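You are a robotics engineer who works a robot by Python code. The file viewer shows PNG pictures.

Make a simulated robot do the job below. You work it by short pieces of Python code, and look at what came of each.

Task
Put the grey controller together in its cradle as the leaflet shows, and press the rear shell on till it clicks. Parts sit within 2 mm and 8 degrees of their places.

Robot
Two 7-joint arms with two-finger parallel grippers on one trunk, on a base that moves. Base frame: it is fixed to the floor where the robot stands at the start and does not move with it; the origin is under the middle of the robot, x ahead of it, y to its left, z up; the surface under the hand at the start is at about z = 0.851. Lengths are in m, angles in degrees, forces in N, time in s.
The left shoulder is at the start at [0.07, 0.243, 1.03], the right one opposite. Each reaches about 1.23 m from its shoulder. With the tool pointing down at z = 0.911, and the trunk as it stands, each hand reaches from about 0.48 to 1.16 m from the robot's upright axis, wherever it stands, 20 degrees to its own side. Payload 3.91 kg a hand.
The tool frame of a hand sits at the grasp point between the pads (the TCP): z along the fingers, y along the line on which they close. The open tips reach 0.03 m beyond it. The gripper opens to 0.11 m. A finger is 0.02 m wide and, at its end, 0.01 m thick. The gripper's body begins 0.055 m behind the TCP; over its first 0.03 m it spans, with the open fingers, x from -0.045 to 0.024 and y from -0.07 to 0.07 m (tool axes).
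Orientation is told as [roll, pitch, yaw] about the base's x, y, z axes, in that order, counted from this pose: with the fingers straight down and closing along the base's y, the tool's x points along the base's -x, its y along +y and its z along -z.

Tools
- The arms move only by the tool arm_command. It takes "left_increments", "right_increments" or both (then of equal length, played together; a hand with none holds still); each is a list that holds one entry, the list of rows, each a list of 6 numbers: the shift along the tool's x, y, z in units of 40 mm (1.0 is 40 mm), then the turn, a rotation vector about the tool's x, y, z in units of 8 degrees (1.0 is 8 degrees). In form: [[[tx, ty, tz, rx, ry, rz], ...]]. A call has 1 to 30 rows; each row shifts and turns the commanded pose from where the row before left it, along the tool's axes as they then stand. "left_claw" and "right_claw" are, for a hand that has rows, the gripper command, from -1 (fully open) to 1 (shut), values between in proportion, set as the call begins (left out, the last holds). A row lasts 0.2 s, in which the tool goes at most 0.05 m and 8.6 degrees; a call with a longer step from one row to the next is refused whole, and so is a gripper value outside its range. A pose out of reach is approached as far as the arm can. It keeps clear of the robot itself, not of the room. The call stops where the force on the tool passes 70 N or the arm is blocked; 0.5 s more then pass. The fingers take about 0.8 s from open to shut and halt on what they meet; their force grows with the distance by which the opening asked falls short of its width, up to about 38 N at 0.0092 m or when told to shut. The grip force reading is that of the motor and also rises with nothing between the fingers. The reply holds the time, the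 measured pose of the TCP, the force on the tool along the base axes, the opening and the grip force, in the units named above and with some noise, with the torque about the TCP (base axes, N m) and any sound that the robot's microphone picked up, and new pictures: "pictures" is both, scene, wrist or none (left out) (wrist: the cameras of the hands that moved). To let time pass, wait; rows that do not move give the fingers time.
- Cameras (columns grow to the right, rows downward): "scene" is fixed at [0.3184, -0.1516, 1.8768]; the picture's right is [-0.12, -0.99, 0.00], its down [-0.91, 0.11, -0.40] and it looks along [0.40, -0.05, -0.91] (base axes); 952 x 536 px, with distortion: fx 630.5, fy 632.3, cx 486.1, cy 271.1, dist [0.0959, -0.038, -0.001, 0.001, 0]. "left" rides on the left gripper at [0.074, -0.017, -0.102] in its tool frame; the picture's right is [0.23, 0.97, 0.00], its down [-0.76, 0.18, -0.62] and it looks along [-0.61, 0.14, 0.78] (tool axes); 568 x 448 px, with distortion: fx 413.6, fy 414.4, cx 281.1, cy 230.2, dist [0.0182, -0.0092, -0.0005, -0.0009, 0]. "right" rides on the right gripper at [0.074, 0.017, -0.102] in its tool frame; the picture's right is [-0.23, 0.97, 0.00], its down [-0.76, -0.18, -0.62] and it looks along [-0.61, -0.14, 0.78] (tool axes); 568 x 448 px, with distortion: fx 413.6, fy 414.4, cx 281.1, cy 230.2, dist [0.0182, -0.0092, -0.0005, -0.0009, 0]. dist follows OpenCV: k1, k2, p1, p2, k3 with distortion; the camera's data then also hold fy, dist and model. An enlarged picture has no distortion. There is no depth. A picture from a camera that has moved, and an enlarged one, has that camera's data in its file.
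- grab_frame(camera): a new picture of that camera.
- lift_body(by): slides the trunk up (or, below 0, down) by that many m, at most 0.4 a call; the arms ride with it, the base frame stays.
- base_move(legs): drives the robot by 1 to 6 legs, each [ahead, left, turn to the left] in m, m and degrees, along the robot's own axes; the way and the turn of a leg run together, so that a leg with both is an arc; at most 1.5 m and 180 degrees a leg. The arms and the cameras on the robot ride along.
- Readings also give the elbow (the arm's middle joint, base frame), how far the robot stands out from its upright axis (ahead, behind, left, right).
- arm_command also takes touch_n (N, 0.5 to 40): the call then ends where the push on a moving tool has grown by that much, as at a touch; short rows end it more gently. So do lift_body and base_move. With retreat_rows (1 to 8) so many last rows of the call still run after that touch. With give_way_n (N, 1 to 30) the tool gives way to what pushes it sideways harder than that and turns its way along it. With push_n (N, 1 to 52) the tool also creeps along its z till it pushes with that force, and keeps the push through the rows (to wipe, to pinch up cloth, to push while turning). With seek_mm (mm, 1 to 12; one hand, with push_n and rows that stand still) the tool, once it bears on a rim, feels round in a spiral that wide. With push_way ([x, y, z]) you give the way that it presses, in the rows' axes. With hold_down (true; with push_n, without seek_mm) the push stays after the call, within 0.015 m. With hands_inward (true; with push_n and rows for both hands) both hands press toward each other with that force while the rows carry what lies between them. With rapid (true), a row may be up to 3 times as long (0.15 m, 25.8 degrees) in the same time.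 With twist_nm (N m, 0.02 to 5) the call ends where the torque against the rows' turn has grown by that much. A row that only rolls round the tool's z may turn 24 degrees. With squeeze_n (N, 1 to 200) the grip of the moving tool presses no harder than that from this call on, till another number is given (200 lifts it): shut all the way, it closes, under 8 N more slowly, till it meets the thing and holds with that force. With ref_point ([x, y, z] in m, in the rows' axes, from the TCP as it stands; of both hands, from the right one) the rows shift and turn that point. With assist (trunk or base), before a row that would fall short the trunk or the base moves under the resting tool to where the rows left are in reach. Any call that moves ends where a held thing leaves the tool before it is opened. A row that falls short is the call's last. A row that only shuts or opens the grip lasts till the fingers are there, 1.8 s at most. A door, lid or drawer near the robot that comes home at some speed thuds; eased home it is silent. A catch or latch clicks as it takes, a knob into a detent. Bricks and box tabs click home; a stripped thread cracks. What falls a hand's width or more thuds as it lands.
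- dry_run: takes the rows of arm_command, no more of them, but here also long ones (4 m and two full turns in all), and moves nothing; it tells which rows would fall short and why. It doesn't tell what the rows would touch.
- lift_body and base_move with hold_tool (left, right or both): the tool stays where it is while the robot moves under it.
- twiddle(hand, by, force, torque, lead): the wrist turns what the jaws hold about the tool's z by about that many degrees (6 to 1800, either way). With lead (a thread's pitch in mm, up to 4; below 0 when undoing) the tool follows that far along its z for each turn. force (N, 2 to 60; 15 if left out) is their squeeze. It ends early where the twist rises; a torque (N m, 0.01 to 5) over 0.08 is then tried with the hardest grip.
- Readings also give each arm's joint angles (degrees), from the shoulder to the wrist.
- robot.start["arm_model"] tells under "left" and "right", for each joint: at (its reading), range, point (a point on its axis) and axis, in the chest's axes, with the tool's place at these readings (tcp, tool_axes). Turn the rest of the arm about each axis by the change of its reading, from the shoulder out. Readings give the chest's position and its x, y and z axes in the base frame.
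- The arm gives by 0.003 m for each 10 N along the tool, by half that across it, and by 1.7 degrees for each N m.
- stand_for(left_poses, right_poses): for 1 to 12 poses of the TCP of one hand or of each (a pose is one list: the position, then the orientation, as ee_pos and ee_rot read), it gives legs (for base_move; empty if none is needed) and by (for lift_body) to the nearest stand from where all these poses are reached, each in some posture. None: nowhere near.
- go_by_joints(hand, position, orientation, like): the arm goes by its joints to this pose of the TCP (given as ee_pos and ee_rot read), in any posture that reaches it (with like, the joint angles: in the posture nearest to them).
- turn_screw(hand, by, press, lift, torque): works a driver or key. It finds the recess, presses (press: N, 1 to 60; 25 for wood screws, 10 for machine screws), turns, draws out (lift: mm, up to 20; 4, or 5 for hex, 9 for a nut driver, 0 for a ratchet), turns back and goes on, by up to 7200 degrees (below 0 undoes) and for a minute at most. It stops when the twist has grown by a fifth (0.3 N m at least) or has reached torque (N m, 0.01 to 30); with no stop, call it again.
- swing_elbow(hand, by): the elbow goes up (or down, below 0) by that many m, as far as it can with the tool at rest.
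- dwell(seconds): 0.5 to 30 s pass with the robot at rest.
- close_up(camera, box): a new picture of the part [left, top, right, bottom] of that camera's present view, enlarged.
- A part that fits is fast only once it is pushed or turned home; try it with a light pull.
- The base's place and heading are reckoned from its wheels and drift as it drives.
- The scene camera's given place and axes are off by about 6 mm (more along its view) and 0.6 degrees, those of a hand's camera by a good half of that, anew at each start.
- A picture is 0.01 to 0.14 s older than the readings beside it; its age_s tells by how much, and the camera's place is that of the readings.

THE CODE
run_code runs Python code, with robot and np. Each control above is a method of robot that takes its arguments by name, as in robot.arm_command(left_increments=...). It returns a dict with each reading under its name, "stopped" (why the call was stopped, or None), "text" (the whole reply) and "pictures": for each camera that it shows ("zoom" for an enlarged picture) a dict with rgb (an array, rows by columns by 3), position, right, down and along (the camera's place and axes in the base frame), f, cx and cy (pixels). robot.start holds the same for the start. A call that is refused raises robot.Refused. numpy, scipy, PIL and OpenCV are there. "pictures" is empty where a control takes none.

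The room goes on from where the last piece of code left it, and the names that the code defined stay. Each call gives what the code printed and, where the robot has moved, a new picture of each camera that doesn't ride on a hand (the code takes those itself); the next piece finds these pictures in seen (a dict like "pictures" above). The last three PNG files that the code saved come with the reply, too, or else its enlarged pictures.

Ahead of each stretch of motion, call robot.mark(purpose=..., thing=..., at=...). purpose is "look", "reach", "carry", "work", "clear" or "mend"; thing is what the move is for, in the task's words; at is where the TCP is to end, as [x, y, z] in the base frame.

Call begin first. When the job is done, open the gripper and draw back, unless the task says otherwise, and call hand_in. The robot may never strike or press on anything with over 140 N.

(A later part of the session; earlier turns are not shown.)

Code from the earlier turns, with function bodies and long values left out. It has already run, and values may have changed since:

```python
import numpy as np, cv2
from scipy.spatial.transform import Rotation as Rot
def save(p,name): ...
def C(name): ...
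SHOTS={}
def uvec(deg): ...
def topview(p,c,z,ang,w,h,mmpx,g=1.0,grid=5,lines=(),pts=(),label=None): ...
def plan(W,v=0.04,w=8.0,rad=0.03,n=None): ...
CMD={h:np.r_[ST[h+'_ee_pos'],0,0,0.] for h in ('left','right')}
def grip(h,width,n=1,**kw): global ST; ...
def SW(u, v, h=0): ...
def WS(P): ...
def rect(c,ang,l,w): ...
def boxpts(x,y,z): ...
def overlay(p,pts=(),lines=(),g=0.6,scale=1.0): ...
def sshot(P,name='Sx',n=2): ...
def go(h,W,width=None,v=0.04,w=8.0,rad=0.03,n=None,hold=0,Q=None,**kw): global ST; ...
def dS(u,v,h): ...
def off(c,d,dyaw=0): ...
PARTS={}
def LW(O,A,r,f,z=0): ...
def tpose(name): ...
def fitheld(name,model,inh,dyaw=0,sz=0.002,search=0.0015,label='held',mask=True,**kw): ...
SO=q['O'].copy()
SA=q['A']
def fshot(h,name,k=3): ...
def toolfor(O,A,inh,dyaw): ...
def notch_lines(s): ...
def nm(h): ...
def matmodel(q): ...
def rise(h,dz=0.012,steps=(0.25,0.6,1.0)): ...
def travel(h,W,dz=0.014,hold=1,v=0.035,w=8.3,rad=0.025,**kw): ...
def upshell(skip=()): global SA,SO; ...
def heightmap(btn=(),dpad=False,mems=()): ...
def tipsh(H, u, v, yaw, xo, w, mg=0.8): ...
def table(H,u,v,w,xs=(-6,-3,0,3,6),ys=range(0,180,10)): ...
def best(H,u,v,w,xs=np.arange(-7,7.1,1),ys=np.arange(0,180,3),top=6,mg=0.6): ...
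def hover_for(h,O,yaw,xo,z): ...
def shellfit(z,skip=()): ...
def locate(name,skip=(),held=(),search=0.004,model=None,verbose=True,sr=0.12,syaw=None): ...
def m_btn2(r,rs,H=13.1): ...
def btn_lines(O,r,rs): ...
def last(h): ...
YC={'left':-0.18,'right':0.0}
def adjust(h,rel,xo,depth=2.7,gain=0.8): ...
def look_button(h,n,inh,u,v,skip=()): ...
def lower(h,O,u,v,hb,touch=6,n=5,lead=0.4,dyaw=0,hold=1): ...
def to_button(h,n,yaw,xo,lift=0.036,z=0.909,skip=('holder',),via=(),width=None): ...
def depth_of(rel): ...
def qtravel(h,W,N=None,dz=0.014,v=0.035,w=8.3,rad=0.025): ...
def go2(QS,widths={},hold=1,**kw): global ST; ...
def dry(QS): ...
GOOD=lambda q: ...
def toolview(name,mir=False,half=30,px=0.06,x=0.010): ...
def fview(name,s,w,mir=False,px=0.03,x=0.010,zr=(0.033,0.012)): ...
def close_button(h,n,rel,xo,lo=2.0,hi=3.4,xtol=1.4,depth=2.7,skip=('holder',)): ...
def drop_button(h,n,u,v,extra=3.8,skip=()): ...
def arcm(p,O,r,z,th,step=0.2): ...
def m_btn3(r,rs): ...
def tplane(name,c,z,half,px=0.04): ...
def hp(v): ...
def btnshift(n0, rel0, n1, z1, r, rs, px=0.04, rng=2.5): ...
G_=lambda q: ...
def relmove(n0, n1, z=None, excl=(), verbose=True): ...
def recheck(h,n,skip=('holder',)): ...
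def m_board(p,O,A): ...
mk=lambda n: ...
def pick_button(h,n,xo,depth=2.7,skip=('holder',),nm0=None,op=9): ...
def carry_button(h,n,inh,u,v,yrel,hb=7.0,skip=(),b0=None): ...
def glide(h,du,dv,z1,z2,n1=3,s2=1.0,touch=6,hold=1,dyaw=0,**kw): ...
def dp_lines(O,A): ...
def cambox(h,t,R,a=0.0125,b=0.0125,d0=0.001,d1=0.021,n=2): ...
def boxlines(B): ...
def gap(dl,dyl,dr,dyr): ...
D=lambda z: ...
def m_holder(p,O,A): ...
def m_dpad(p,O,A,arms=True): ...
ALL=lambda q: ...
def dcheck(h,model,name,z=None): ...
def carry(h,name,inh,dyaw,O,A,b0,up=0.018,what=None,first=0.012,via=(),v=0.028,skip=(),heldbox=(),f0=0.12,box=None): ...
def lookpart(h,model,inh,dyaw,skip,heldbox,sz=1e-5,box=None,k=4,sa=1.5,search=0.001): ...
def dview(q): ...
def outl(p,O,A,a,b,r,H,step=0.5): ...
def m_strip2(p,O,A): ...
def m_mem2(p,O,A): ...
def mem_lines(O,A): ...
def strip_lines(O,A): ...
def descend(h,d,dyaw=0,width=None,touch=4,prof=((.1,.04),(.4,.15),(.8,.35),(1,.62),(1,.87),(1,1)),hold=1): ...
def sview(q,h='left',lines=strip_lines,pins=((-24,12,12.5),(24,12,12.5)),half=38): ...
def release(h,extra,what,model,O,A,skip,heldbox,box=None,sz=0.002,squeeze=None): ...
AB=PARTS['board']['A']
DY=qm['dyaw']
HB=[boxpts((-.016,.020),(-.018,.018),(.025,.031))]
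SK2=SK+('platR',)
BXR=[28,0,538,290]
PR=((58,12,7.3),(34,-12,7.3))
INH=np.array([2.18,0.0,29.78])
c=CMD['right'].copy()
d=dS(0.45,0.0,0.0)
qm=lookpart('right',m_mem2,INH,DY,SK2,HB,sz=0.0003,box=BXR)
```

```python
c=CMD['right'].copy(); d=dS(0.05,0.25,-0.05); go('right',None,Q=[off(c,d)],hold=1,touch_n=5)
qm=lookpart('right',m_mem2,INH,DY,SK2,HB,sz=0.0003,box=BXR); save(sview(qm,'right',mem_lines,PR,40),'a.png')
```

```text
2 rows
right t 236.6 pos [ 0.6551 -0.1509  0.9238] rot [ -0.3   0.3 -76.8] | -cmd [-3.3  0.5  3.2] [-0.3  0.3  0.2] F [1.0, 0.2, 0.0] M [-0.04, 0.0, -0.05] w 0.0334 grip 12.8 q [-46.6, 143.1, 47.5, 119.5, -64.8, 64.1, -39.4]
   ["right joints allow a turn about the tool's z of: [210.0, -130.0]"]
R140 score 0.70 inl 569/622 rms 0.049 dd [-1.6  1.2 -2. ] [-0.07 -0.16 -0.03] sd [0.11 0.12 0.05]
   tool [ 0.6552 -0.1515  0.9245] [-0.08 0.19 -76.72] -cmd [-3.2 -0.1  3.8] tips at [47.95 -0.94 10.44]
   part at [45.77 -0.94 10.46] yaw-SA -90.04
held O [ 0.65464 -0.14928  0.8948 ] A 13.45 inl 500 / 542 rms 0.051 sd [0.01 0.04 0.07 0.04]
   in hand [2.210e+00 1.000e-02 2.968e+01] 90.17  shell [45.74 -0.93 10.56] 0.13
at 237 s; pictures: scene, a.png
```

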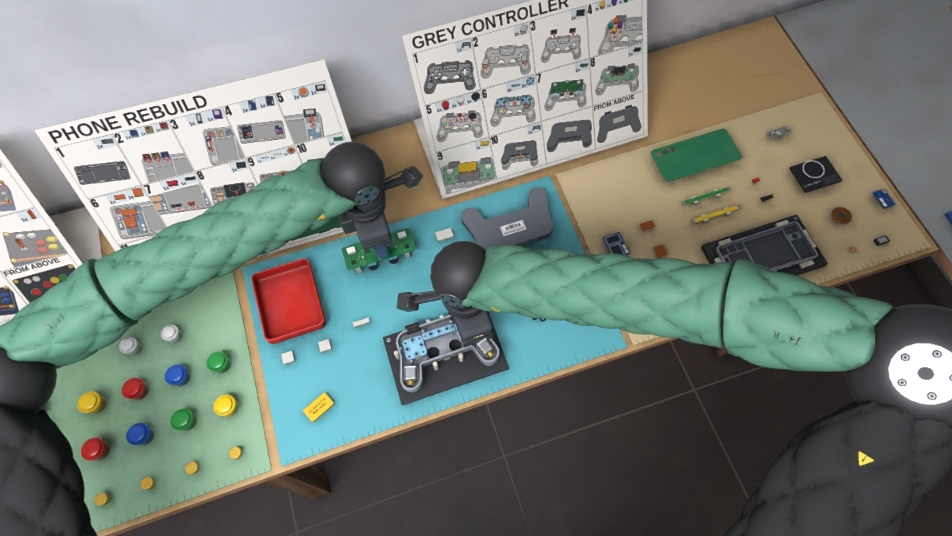

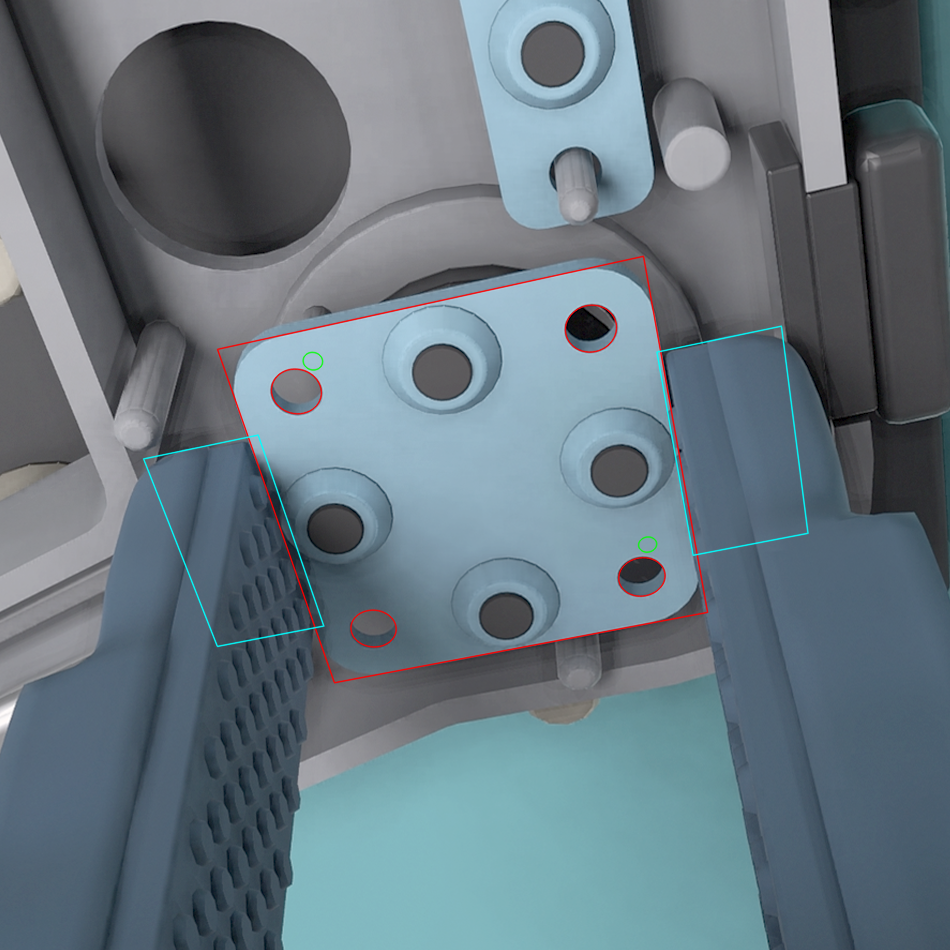

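```python
c=CMD['right'].copy(); d=dS(0.05,0.32,0.0); go('right',None,Q=[off(c,d)],hold=1,touch_n=5)
qm=lookpart('right',m_mem2,INH,DY,SK2,HB,sz=0.0003,box=BXR); save(sview(qm,'right',mem_lines,PR,40),'a.png')
```

```text
2 rows
right t 237.2 pos [ 0.6552 -0.1499  0.9245] rot [ -0.3   0.3 -76.8] | -cmd [-3.5  1.5  3.9] [-0.3  0.3  0.2] F [-0.6, 0.2, 0.6] M [-0.01, 0.0, -0.04] w 0.0334 grip 12.5 q [-46.6, 143.1, 47.5, 119.4, -64.9, 64.1, -39.3]
   ["right joints allow a turn about the tool's z of: [210.0, -130.0]"]
R141 score 0.68 inl 573/623 rms 0.049 dd [-2.4  0.4 -0.9] [-0.02 -0.19 -0.04] sd [0.11 0.12 0.05]
   tool [ 0.6554 -0.1513  0.9239] [-0.08 0.18 -76.72] -cmd [-3.3  0.1  3.2] tips at [47.8  -0.66  9.82]
   part at [45.62 -0.66  9.85] yaw-SA -90.04
held O [ 0.65487 -0.14907  0.8942 ] A 13.45 inl 495 / 542 rms 0.051 sd [0.01 0.04 0.07 0.04]
   in hand [2.220e+00 1.000e-02 2.966e+01] 90.17  shell [45.58 -0.65  9.97] 0.13
at 237 s; pictures: scene, a.png
```

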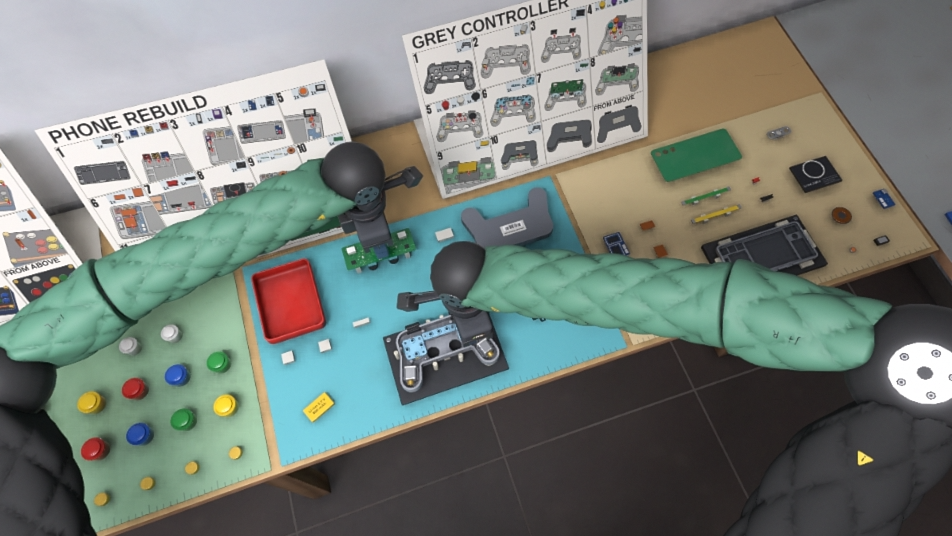

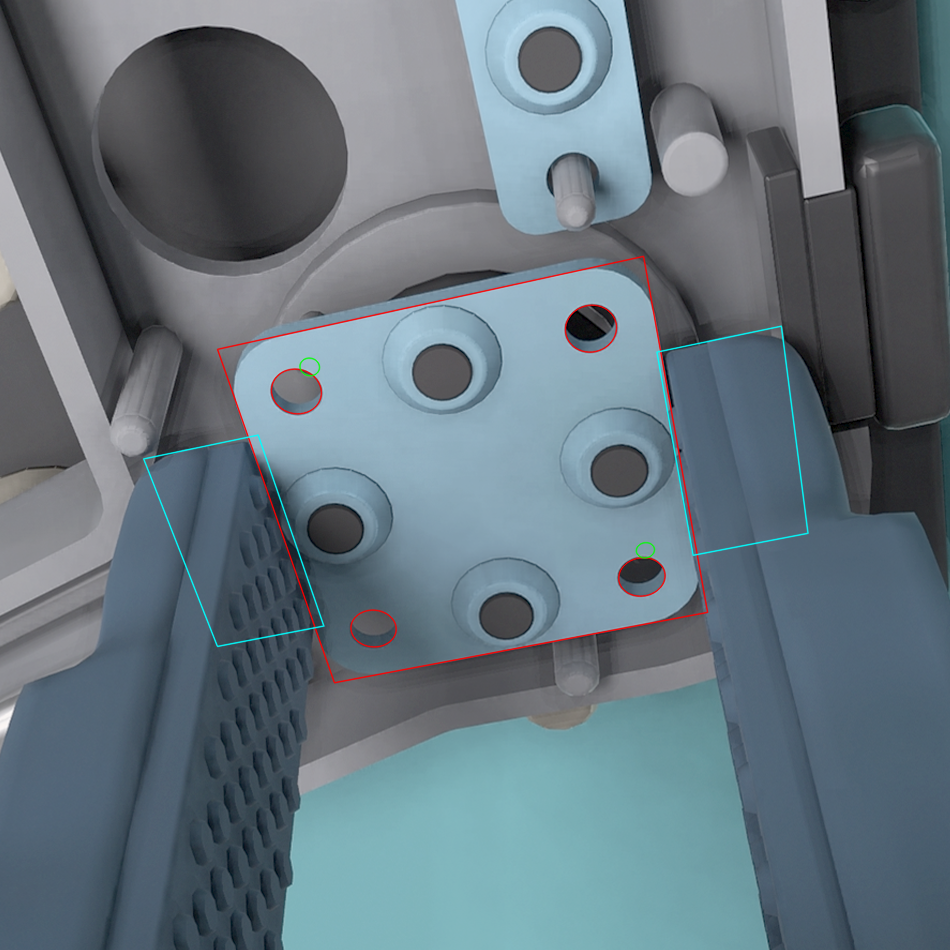

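```python
c=CMD['right'].copy(); d=dS(0.2,0.33,0.1); go('right',None,Q=[off(c,d)],hold=1,touch_n=5)
qm=lookpart('right',m_mem2,INH,DY,SK2,HB,sz=0.0003,box=BXR); e=WS(qm['O'])-[46,0,0]
if np.hypot(*e[:2])<0.6:
    qm=release('right',4.8,'square blue membrane',m_mem2,SW(46,0,3),SA,SK2,[boxpts((-.016,.02),(-.018,.018),(.03,.037))],box=BXR)
save(sview(qm,'right',mem_lines,PR,40),'a.png')
```

```text
2 rows
right t 237.9 pos [ 0.6573 -0.1513  0.9225] rot [ -0.3   0.4 -76.8] | -cmd [-1.8  0.2  1.8] [-0.3  0.4  0.2] F [-0.3, -0.6, -0.2] M [-0.05, 0.0, 0.0] w 0.0334 grip 13.0 q [-46.6, 143.1, 47.5, 119.3, -64.8, 64.1, -39.5]
   ["right joints allow a turn about the tool's z of: [210.0, -130.0]"]
R142 score 0.69 inl 576/624 rms 0.050 dd [-2.   1.3 -0.5] [ 0.03 -0.16  0.01] sd [0.11 0.12 0.05]
   tool [ 0.6568 -0.1521  0.9238] [-0.06 0.18 -76.71] -cmd [-2.3 -0.5  3.1] tips at [48.86  0.51  9.81]
   part at [46.68  0.51  9.84] yaw-SA -90.03
held O [ 0.65625 -0.14983  0.8942 ] A 13.47 inl 494 / 542 rms 0.05 sd [0.01 0.04 0.07 0.04]
   in hand [2.220e+00 1.000e-02 2.966e+01] 90.18  shell [46.64  0.52  9.96] 0.15
at 238 s; pictures: scene, a.png
```

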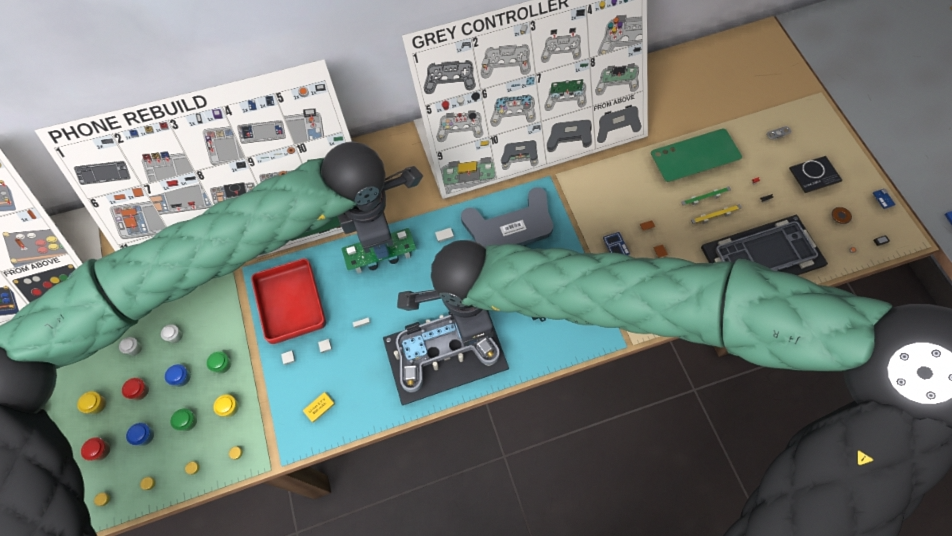

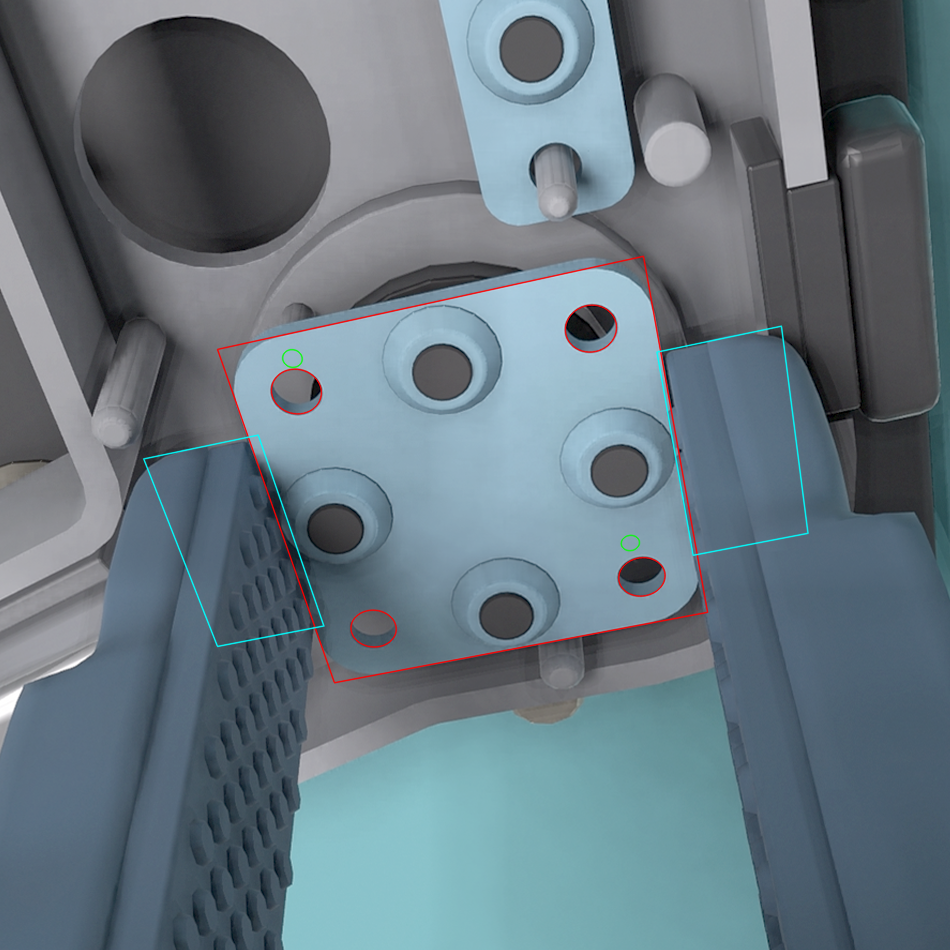

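```python
c=CMD['right'].copy(); d=dS(-0.33,-0.18,0.0); go('right',None,Q=[off(c,d*f) for f in (.5,1)],hold=1,touch_n=5)
qm=lookpart('right',m_mem2,INH,DY,SK2,HB,sz=0.0003,box=BXR); e=WS(qm['O'])-[46,0,0]
if np.hypot(*e[:2])<0.7:
    qm=release('right',4.8,'square blue membrane',m_mem2,SW(46,0,3),SA,SK2,[boxpts((-.016,.02),(-.018,.018),(.03,.037))],box=BXR)
save(sview(qm,'right',mem_lines,PR,40),'a.png')
```

```text
3 rows
right t 238.7 pos [ 0.6572 -0.1513  0.9224] rot [ -0.3   0.3 -76.8] | -cmd [-1.7 -0.   1.7] [-0.3  0.3  0.2] F [-0.6, -0.2, -0.6] M [0.02, -0.01, -0.02] w 0.0334 grip 12.9 q [-46.6, 143.1, 47.5, 119.3, -64.8, 64.1, -39.5]
   ["right joints allow a turn about the tool's z of: [210.0, -130.0]"]
R143 score 0.67 inl 577/625 rms 0.049 dd [-1.9  1.3 -0.4] [ 0.04 -0.15  0.01] sd [0.11 0.12 0.05]
   tool [ 0.6568 -0.152   0.9238] [-0.07 0.18 -76.71] -cmd [-2.1 -0.8  3.1] tips at [48.82  0.47  9.77]
   part at [46.64  0.47  9.8 ] yaw-SA -90.03
held O [ 0.6562  -0.1498   0.89416] A 13.47 inl 493 / 542 rms 0.05 sd [0.01 0.04 0.07 0.04]
   in hand [2.220e+00 1.000e-02 2.966e+01] 90.18  shell [46.6   0.48  9.92] 0.15
at 239 s; pictures: scene, a.png
```

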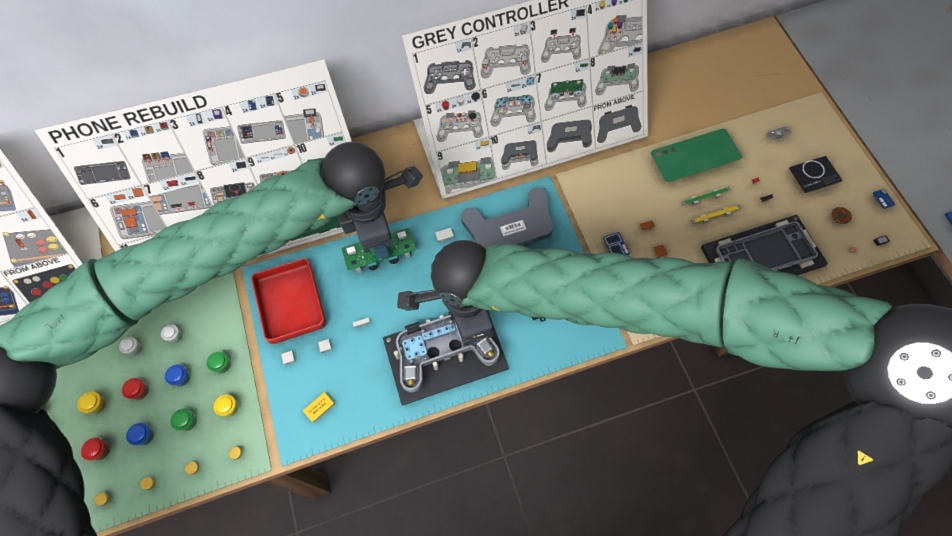

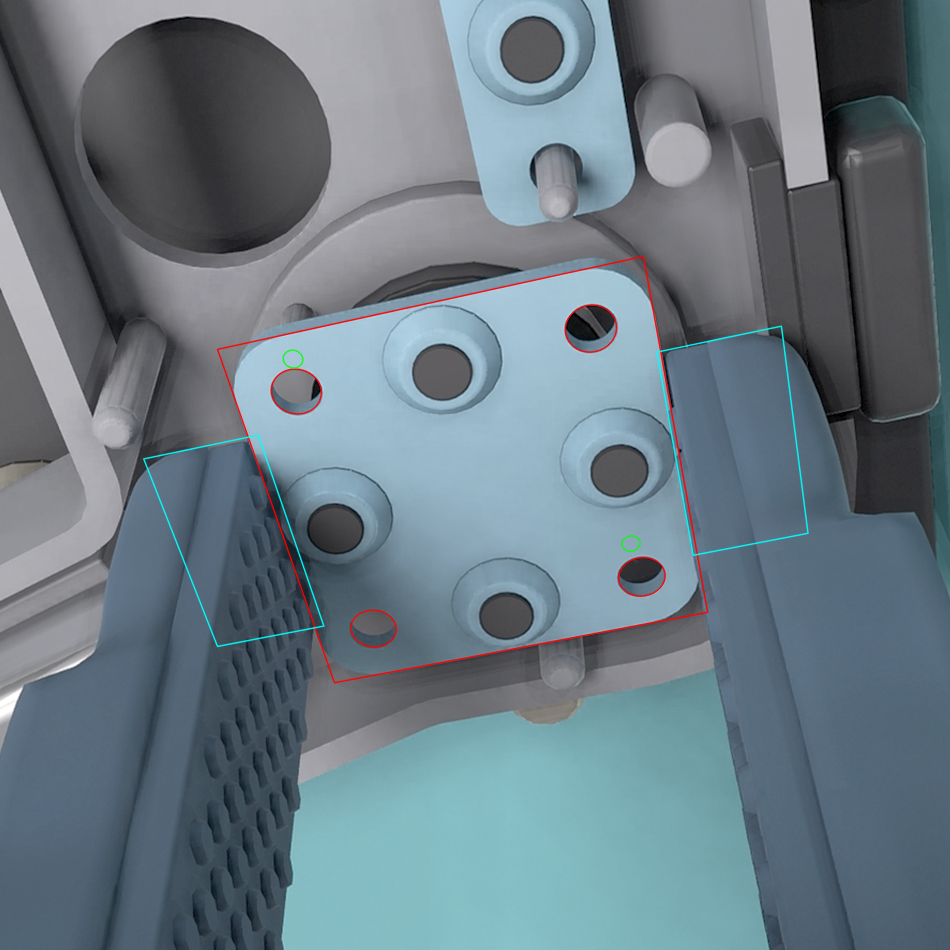

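```python
qm=release('right',4.8,'square blue membrane',m_mem2,SW(46,0,3),SA,SK2,[boxpts((-.016,.02),(-.018,.018),(.03,.037))],box=BXR)
save(sview(qm,'right',mem_lines,PR,40),'a.png')
```

```text
right t 239.9 pos [ 0.6572 -0.1511  0.9229] rot [  0.2   0.1 -76.8] | -cmd [-1.7  0.2  2.2] [0.2 0.1 0.2] F [-0.3, 0.4, 0.6] M [-0.02, -0.04, -0.05] w 0.038 grip 0.0 q [-46.5, 143.1, 47.4, 119.5, -65.2, 63.9, -39.2]
   ["right joints allow a turn about the tool's z of: [210.0, -130.0]"]
asked 0.0382 took 1.2
R144 score 0.74 inl 580/628 rms 0.049 dd [-0.7  0.2  0.4] [-0.06 -0.2  -0.  ] sd [0.11 0.12 0.05]
   tool [ 0.6567 -0.1518  0.9243] [0.36 0.08 -76.72] -cmd [-2.2 -0.6  3.5] tips at [48.65  0.68 10.24]
square blue membrane O [ 0.65556 -0.14921  0.8873 ] A 13.48 inl 587 / 632 rms 0.042 sd [0.01 0.03 0.06 0.04]
   at [ 4.588e+01 -1.000e-02  3.060e+00] 0.17
at 240 s; pictures: scene, a.png
```

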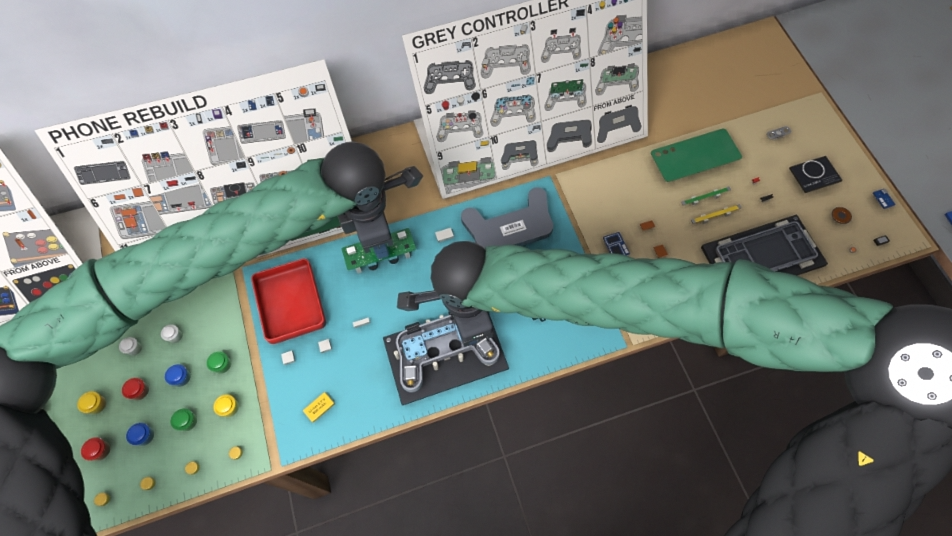

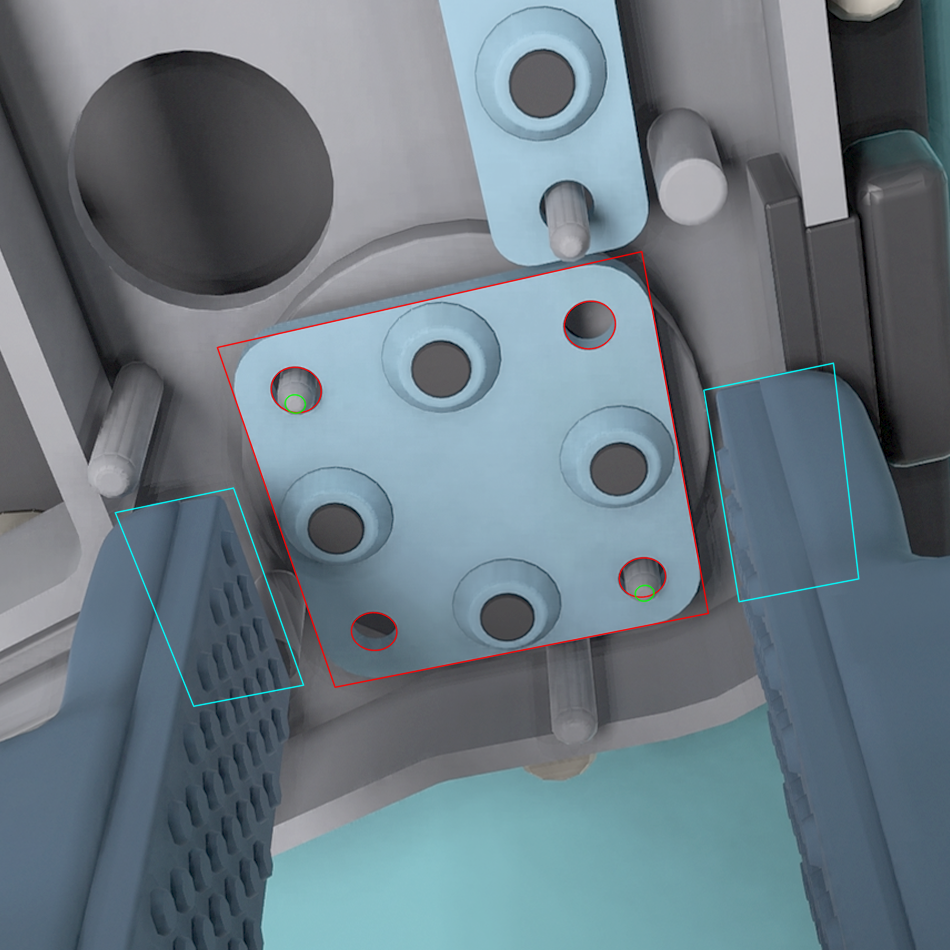

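```python
SK=SK2
c=CMD['right']; T=np.array([0.727,-0.345,0.945,0,0,17.2])
robot.mark(purpose='clear',thing='square blue membrane',at=[0.727,-0.345,0.945])
a=c.copy(); a[2]+=0.032; a[:2]+=(T-c)[:2]*0.2; a[5]+=8
travel('right',[a,T],dz=0.014,v=0.03)
z=upshell(SK); save(topview(z,SW(0,-10),SO[2]+0.003,SA,190,120,0.17,g=0.7,grid=0),'c.png')
qb=dcheck('left',m_board,'board'); t,R,yaw=tpose(last('left'))
tg=toolfor(qb['O'],qb['A']+90,(0,YC['left'],29.8-2.3),0); d=tg[:3]-t; d[:2]*=0.8; print(d*1e3,tg[5]-yaw)
robot.mark(purpose='reach',thing='green board',at=[float(x) for x in tg[:3]])
descend('left',d,tg[5]-yaw,width=0.055,touch=4,prof=((.2,.02),(.6,.08),(.9,.22),(1,.45),(1,.72),(1,.92),(1,1)))
qb=dcheck('left',m_board,'board'); n_open=last('left'); save(overlay(C(n_open),pts=[SHOTS[n_open]['E']],scale=0.7),'b.png')
```

```text
18 rows
right t 244.0 pos [ 0.7243 -0.3467  0.9464] rot [ 0.1  0.  17.4] | -cmd [-2.7 -1.7  1.4] [0.1 0.  0.2] F [0.3, 0.7, -0.3] M [0.04, 0.02, -0.01] w 0.038 grip 0.2 q [-48.9, 125.7, 49.5, 109.6, -70.4, 77.6, -152.5]
   ["right joints allow a turn about the tool's z of: [340.0, -20.0]"]
shell O [ 0.645   -0.10456  0.88424] A 13.32 inl 1420 / 1461 rms 0.032 sd [0.01 0.01 0.01 0.01]
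shell moved [ 0. -0.  0.] 0.0
L145 score 0.62 inl 420/482 rms 0.030 dd [3.1 0.5 0.7] [-0.01  0.14 -0.05] sd [0.06 0.11 0.05]
   tool [ 0.8215 -0.0133  0.9366] [-0.25 0.02 102.26] -cmd [ 0.1 -3.4 -0.2] tips at [-48.11 192.92  22.59]
board O [ 0.82297 -0.00891  0.8855 ] A 12.56 inl 398 / 422 rms 0.027 sd [0.01 0.02 0.01 0.01]
   in hand [-4.03 -2.13 51.13] -89.7  shell [-52.08 195.22   1.26] -0.76
[  1.07740622   3.51374832 -23.62490147] 0.29808614522697496
8 rows
left t 245.8 pos [ 0.8235 -0.0084  0.9132] rot [ -0.2   0.  102.8] | -cmd [ 1. -2.  0.] [-0.2  0.  -0.1] F [0.0, -0.1, 0.4] M [0.0, 0.01, -0.02] w 0.0549 grip 0.1 q [97.8, 24.6, -92.2, 90.2, -83.6, 90.7, -11.7]
   ["left joints allow a turn about the tool's z of: [160.0, -180.0]"]
L146 score 0.70 inl 484/506 rms 0.029 dd [2.8 0.9 0.8] [ 0.12  0.14 -0.1 ] sd [0.14 0.1  0.05]
   tool [ 0.8234 -0.0076  0.9144] [-0.21 -0.10 102.76] -cmd [ 0.8 -1.2  1.2] tips at [-53.35 196.05   0.35]
board O [ 0.82297 -0.00891  0.8855 ] A 12.56 inl 484 / 506 rms 0.029 sd [0.01 0.02 0.01 0.01]
   in hand [ 1.27  0.82 28.88] -90.2  shell [-52.08 195.21   1.26] -0.76
at 246 s; pictures: scene, c.png, b.png
```

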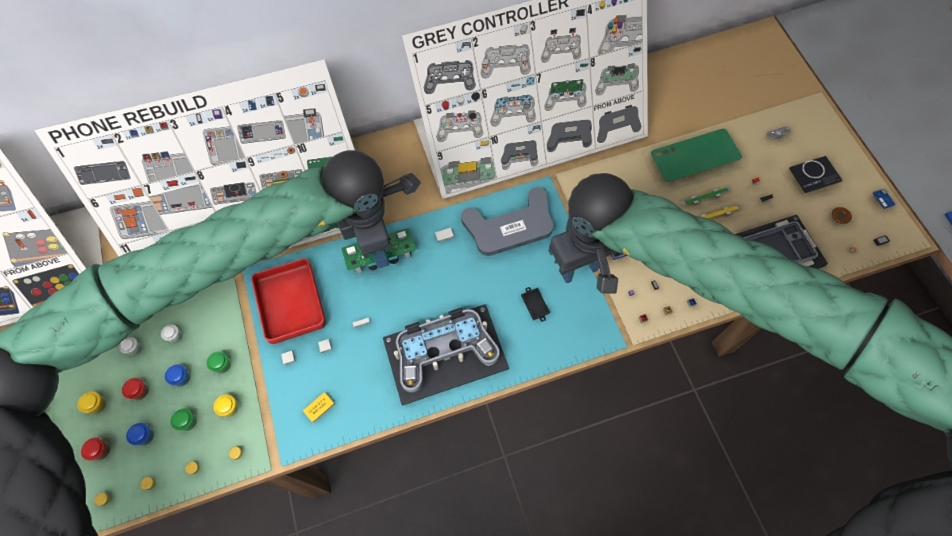

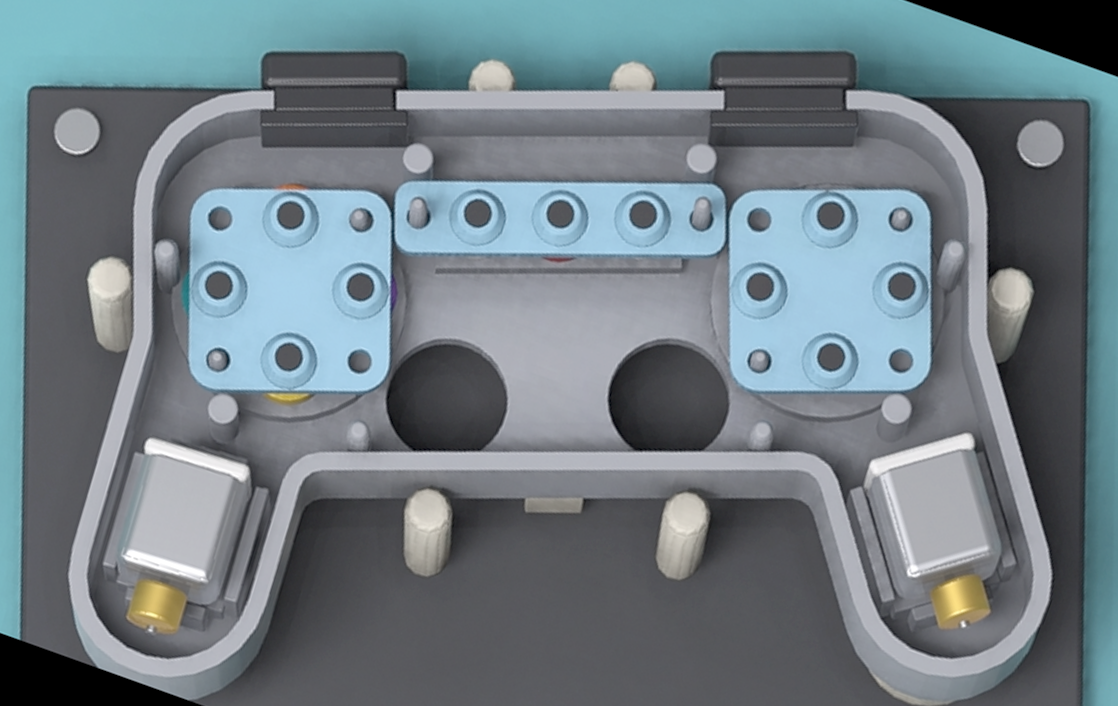

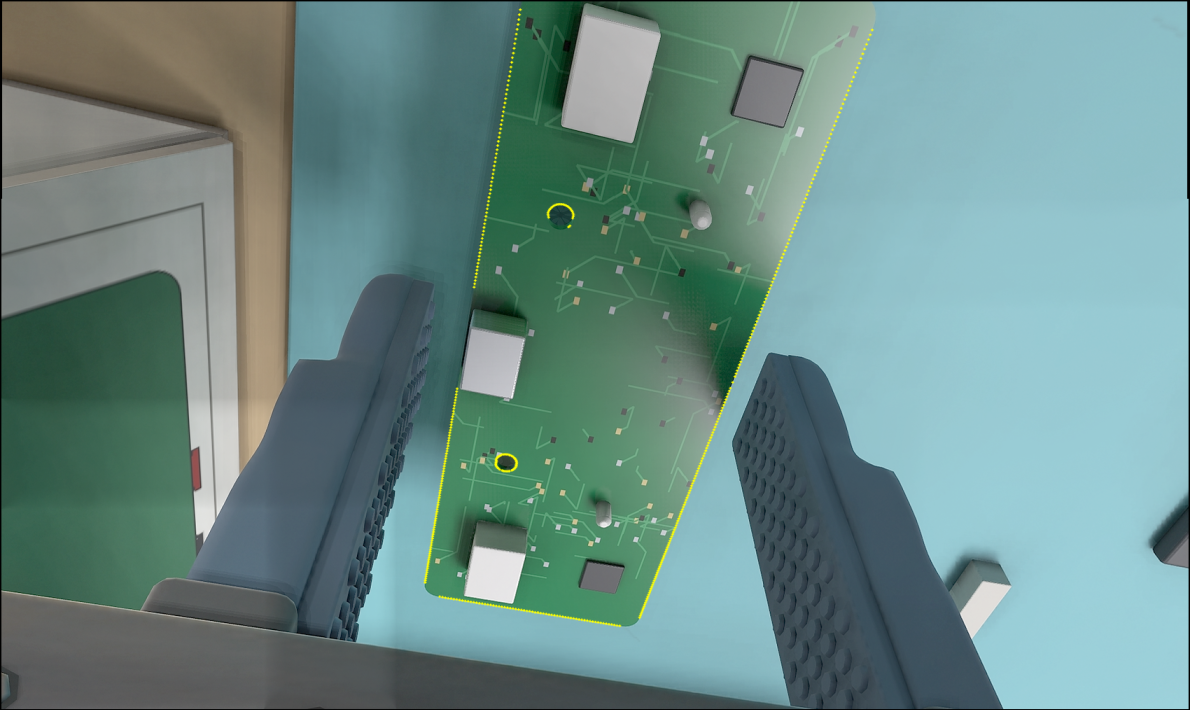

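```python
t,R,yaw=tpose(last('left')); d=R@np.array([0.3,0.45,1.1]); c=CMD['left'].copy(); go('left',None,Q=[off(c,d/1000)],hold=1)
qb=dcheck('left',m_board,'board'); n_open=last('left')
if 26.6<qb['inh'][2]<28.1 and abs(qb['inh'][1])<1.3:
    grip('left',0.0,squeeze_n=25)
    m=fshot('left',nm('left')); p=locate(m['name'],model=ALL,search=0.003,sr=0.6,syaw=1)
    qb=fitheld(m['name'],m_board,qb['inh'],dyaw=qb['dyaw'],sz=0.002,sa=2,search=0.0015)
save(overlay(C(last('left')),pts=[qb['E']],scale=0.7),'b.png')
```

```text
2 rows
left t 246.3 pos [ 0.8258 -0.0077  0.9119] rot [ -0.2   0.  102.8] | -cmd [ 3.6 -0.9 -0.2] [-0.2  0.  -0.1] F [0.3, 1.0, -0.3] M [0.03, 0.02, 0.01] w 0.0549 grip 0.1 q [97.7, 24.5, -92.3, 90.2, -83.7, 90.6, -11.6]
   ["left joints allow a turn about the tool's z of: [160.0, -180.0]"]
L147 score 0.69 inl 487/509 rms 0.028 dd [3.9 0.4 0.6] [ 0.05 -0.01 -0.11] sd [0.14 0.09 0.05]
   tool [ 0.8235 -0.0085  0.9127] [-0.17 -0.11 102.76] -cmd [ 1.3 -1.7  0.6] tips at [-52.41 195.94  -1.35]
board O [ 0.82297 -0.00891  0.8855 ] A 12.56 inl 486 / 509 rms 0.028 sd [0.01 0.02 0.01 0.01]
   in hand [ 0.33  0.71 27.18] -90.19  shell [-52.08 195.21   1.26] -0.76
left t 247.3 pos [ 0.8242 -0.0087  0.9122] rot [-4.000e-01 -1.000e-01  1.027e+02] | -cmd [ 2.  -1.9  0.1] [-0.4 -0.1 -0.2] F [-1.5, 0.2, 2.0] M [-0.07, 0.04, -0.06] w 0.0451 grip 22.9 q [97.8, 24.6, -92.3, 90.3, -83.8, 90.6, -11.6]
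   ["left joints allow a turn about the tool's z of: [160.0, -180.0]"]
L148 score 0.68 inl 374/399 rms 0.031 dd [1.1 0.3 1.1] [-0.1   0.7   0.04] sd [0.16 0.1  0.06]
   tool [ 0.8228 -0.0081  0.913 ] [0.36 -0.16 102.72] -cmd [ 0.7 -1.3  0.9] tips at [-52.95 195.08  -1.08]
held O [ 0.82297 -0.00891  0.88549] A 12.56 inl 415 / 444 rms 0.03 sd [0.01 0.03 0.03 0.01]
   in hand [ 0.86 -0.13 27.46] -90.15  shell [-52.09 195.21   1.25] -0.75
at 247 s; pictures: scene, b.png
```

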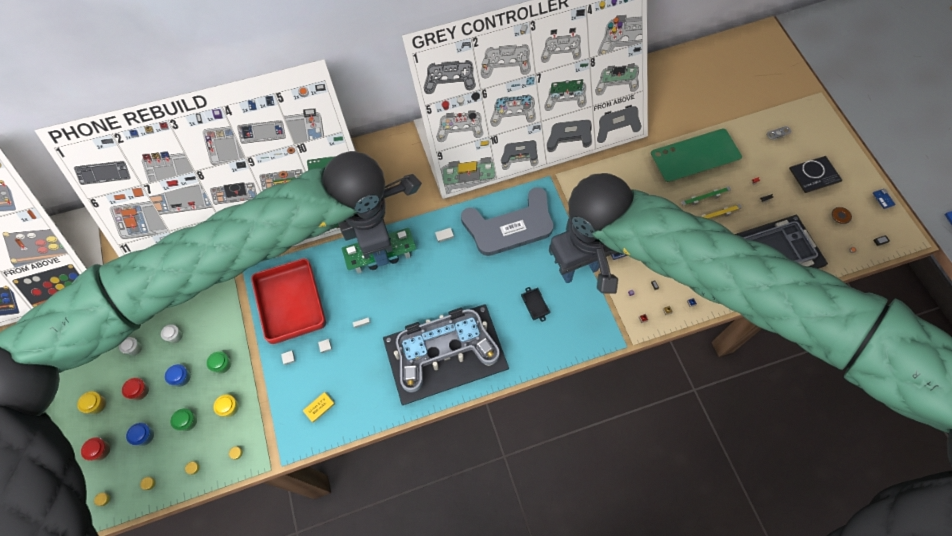

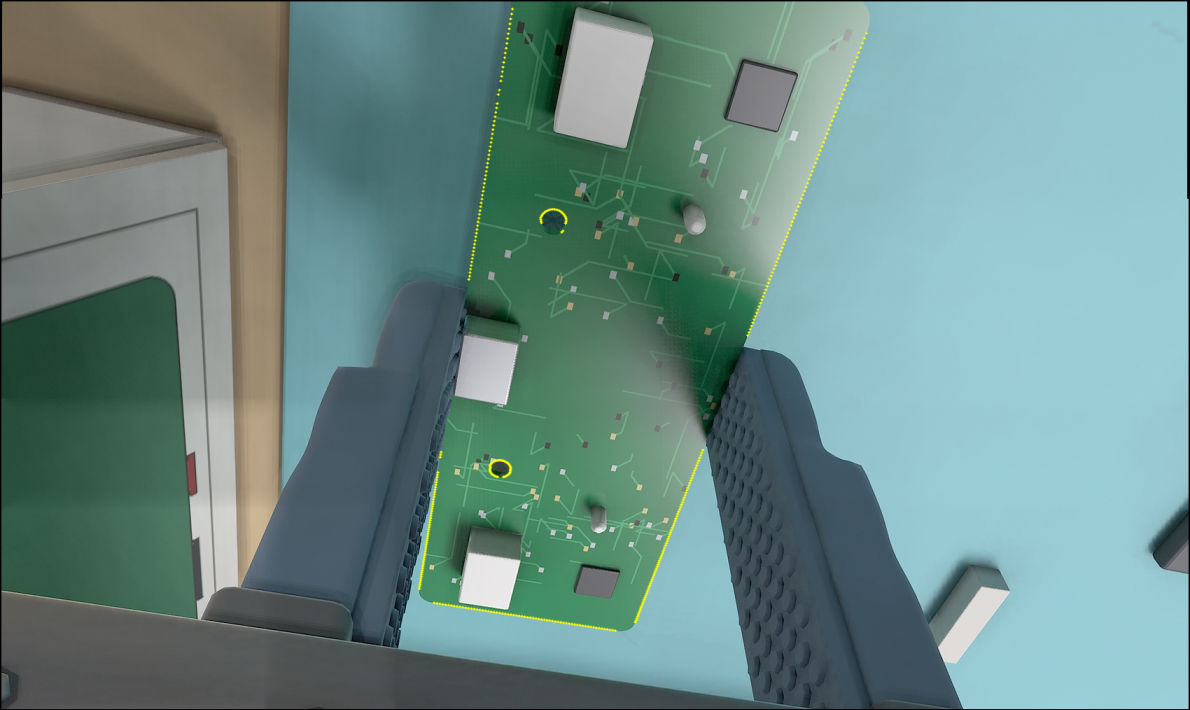

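```python
INH=qb['inh'].copy(); DY=qb['dyaw']; HB=[boxpts((-.063,.065),(-.024,.024),(.019,.0295)),boxpts((-.03,.03),(.006,.026),(.028,.058))]
c=CMD['left']; T=toolfor(SW(0,0,41),SA,INH,DY); T[:3]-=np.array([0.0012,-0.001,-0.002]); PARTS.pop('board',None)
robot.mark(purpose='carry',thing='green board onto its pins',at=[float(T[0]),float(T[1]),0.924])
top=T[2]+0.02; a=c.copy(); a[2]=top; a[:2]-=uvec(AB)[:2]*0.008; b=T.copy(); b[2]=top
Q0=[off(c,[0,0,z_]) for z_ in (0.002,0.008,0.02)]
go('left',None,Q=Q0+list(plan([Q0[-1],a,b,T],0.026,8,0.018)[1:]),hold=1)
BXB=[0,0,568,330]
qb=lookpart('left',m_board,INH,DY,SK,HB,sz=0.001,box=BXB,k=3)
save(overlay(C(last('left')),pts=[SHOTS[last('left')]['E'],qb['E']]),'a.png')
```

```text
16 rows
left t 250.7 pos [ 0.6471 -0.1032  0.9518] rot [ -0.3   0.2 103.4] | -cmd [ 3.6 -0.4 -2.9] [-0.3  0.2 -0.1] F [-0.8, 0.1, -0.6] M [0.02, -0.03, -0.03] w 0.0451 grip 22.7 q [101.6, 20.5, -90.0, 108.3, -79.4, 90.2, 11.2]
   ["left joints allow a turn about the tool's z of: [180.0, -200.0]"]
L149 score 0.70 inl 195/195 rms 0.042 dd [ 2.6  1.  -0.9] [0.15 0.03 0.02] sd [0.33 0.25 0.09]
   tool [ 0.6455 -0.104   0.9536] [-0.47 0.06 103.35] -cmd [ 2.  -1.2 -1.1] tips at [-0.42  0.88 39.51]
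   part at [ 0.44  0.99 41.86] yaw-SA 90.03
held O [ 0.64603 -0.10457  0.92583] A 13.17 inl 319 / 439 rms 0.048 sd [0.02 0.04 0.04 0.01]
   in hand [ 0.66 -0.14 27.72] -90.18  shell [ 0.25  1.   41.6 ] -0.15
at 251 s; pictures: scene, a.png
```

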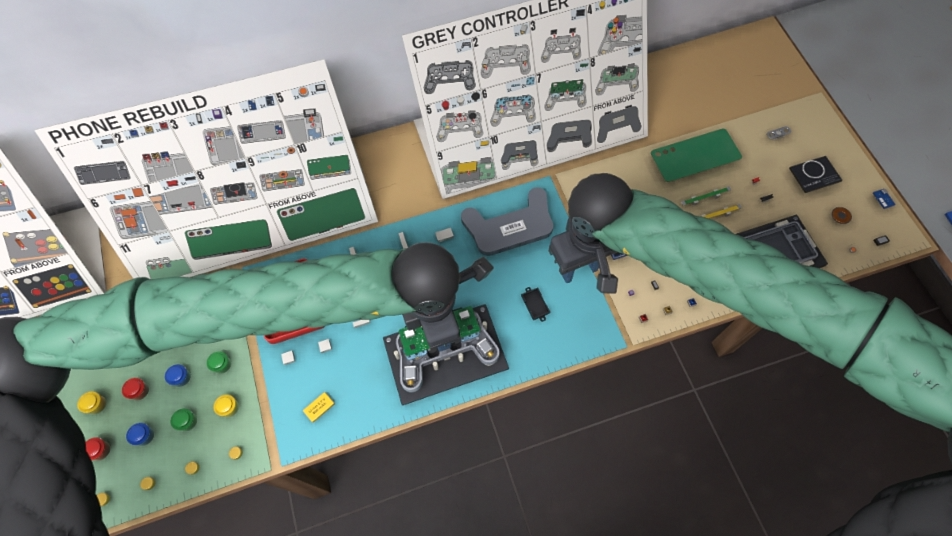

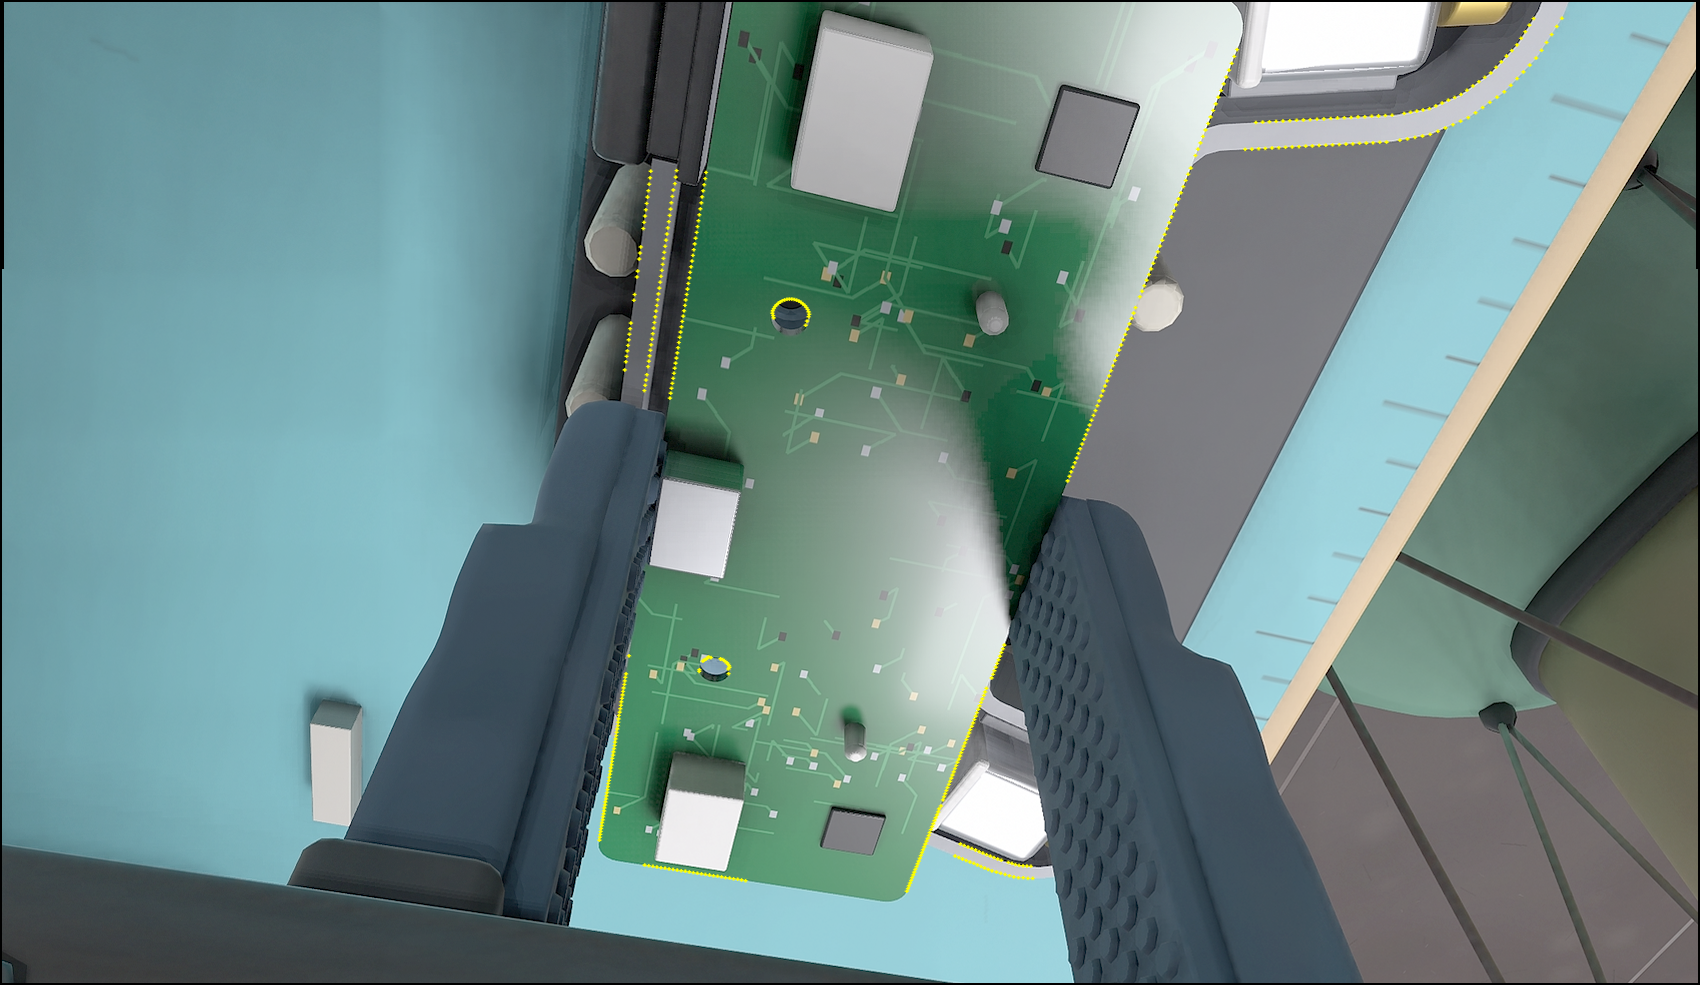

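```python
src='''
def tilt(name,model,q):
    sh=SHOTS[name]; sv=sh['dd'].copy(); E=sh['E']; t0,R0,_=tpose(name)
    locate(name,model=lambda p:model(p,q['O'],q['A']),search=0.001,sr=2.0,syaw=0.01,verbose=False); t1,R1,_=tpose(name); fr=sh['frac']; sh['dd']=sv; sh['E']=E
    Rp=R0@R1.T; rv=np.degrees(Rot.from_matrix(Rp).as_rotvec()); O=t0+Rp@(q['O']-t1)
    print('tilt about u,v',round(rv@uvec(SA-90),2),round(rv@uvec(SA),2),'origin',WS(O).round(2),'frac',round(fr,2)); return O,Rp
'''
open('lib36.py','w').write(src); exec(src)
O,Rp=tilt(last('left'),m_board,qb)
for s_ in (-1,1): print(WS(O+Rp@(LW(qb['O'],qb['A'],19*s_,-16,-25)-qb['O'])).round(2))
z=sshot(SW(0,-10,20)); save(topview(z,SW(0,-10),qb['O'][2],SA,190,120,0.17,g=0.7,grid=0,lines=[rect(qb['O'],qb['A'],46,124)]),'c.png')
```

```text
tilt about u,v 0.84 -0.16 origin [ 0.42  0.96 41.8 ] frac 0.7
[-18.55 -14.63  16.51]
[ 19.45 -14.72  16.62]
at 251 s; pictures: c.png
```

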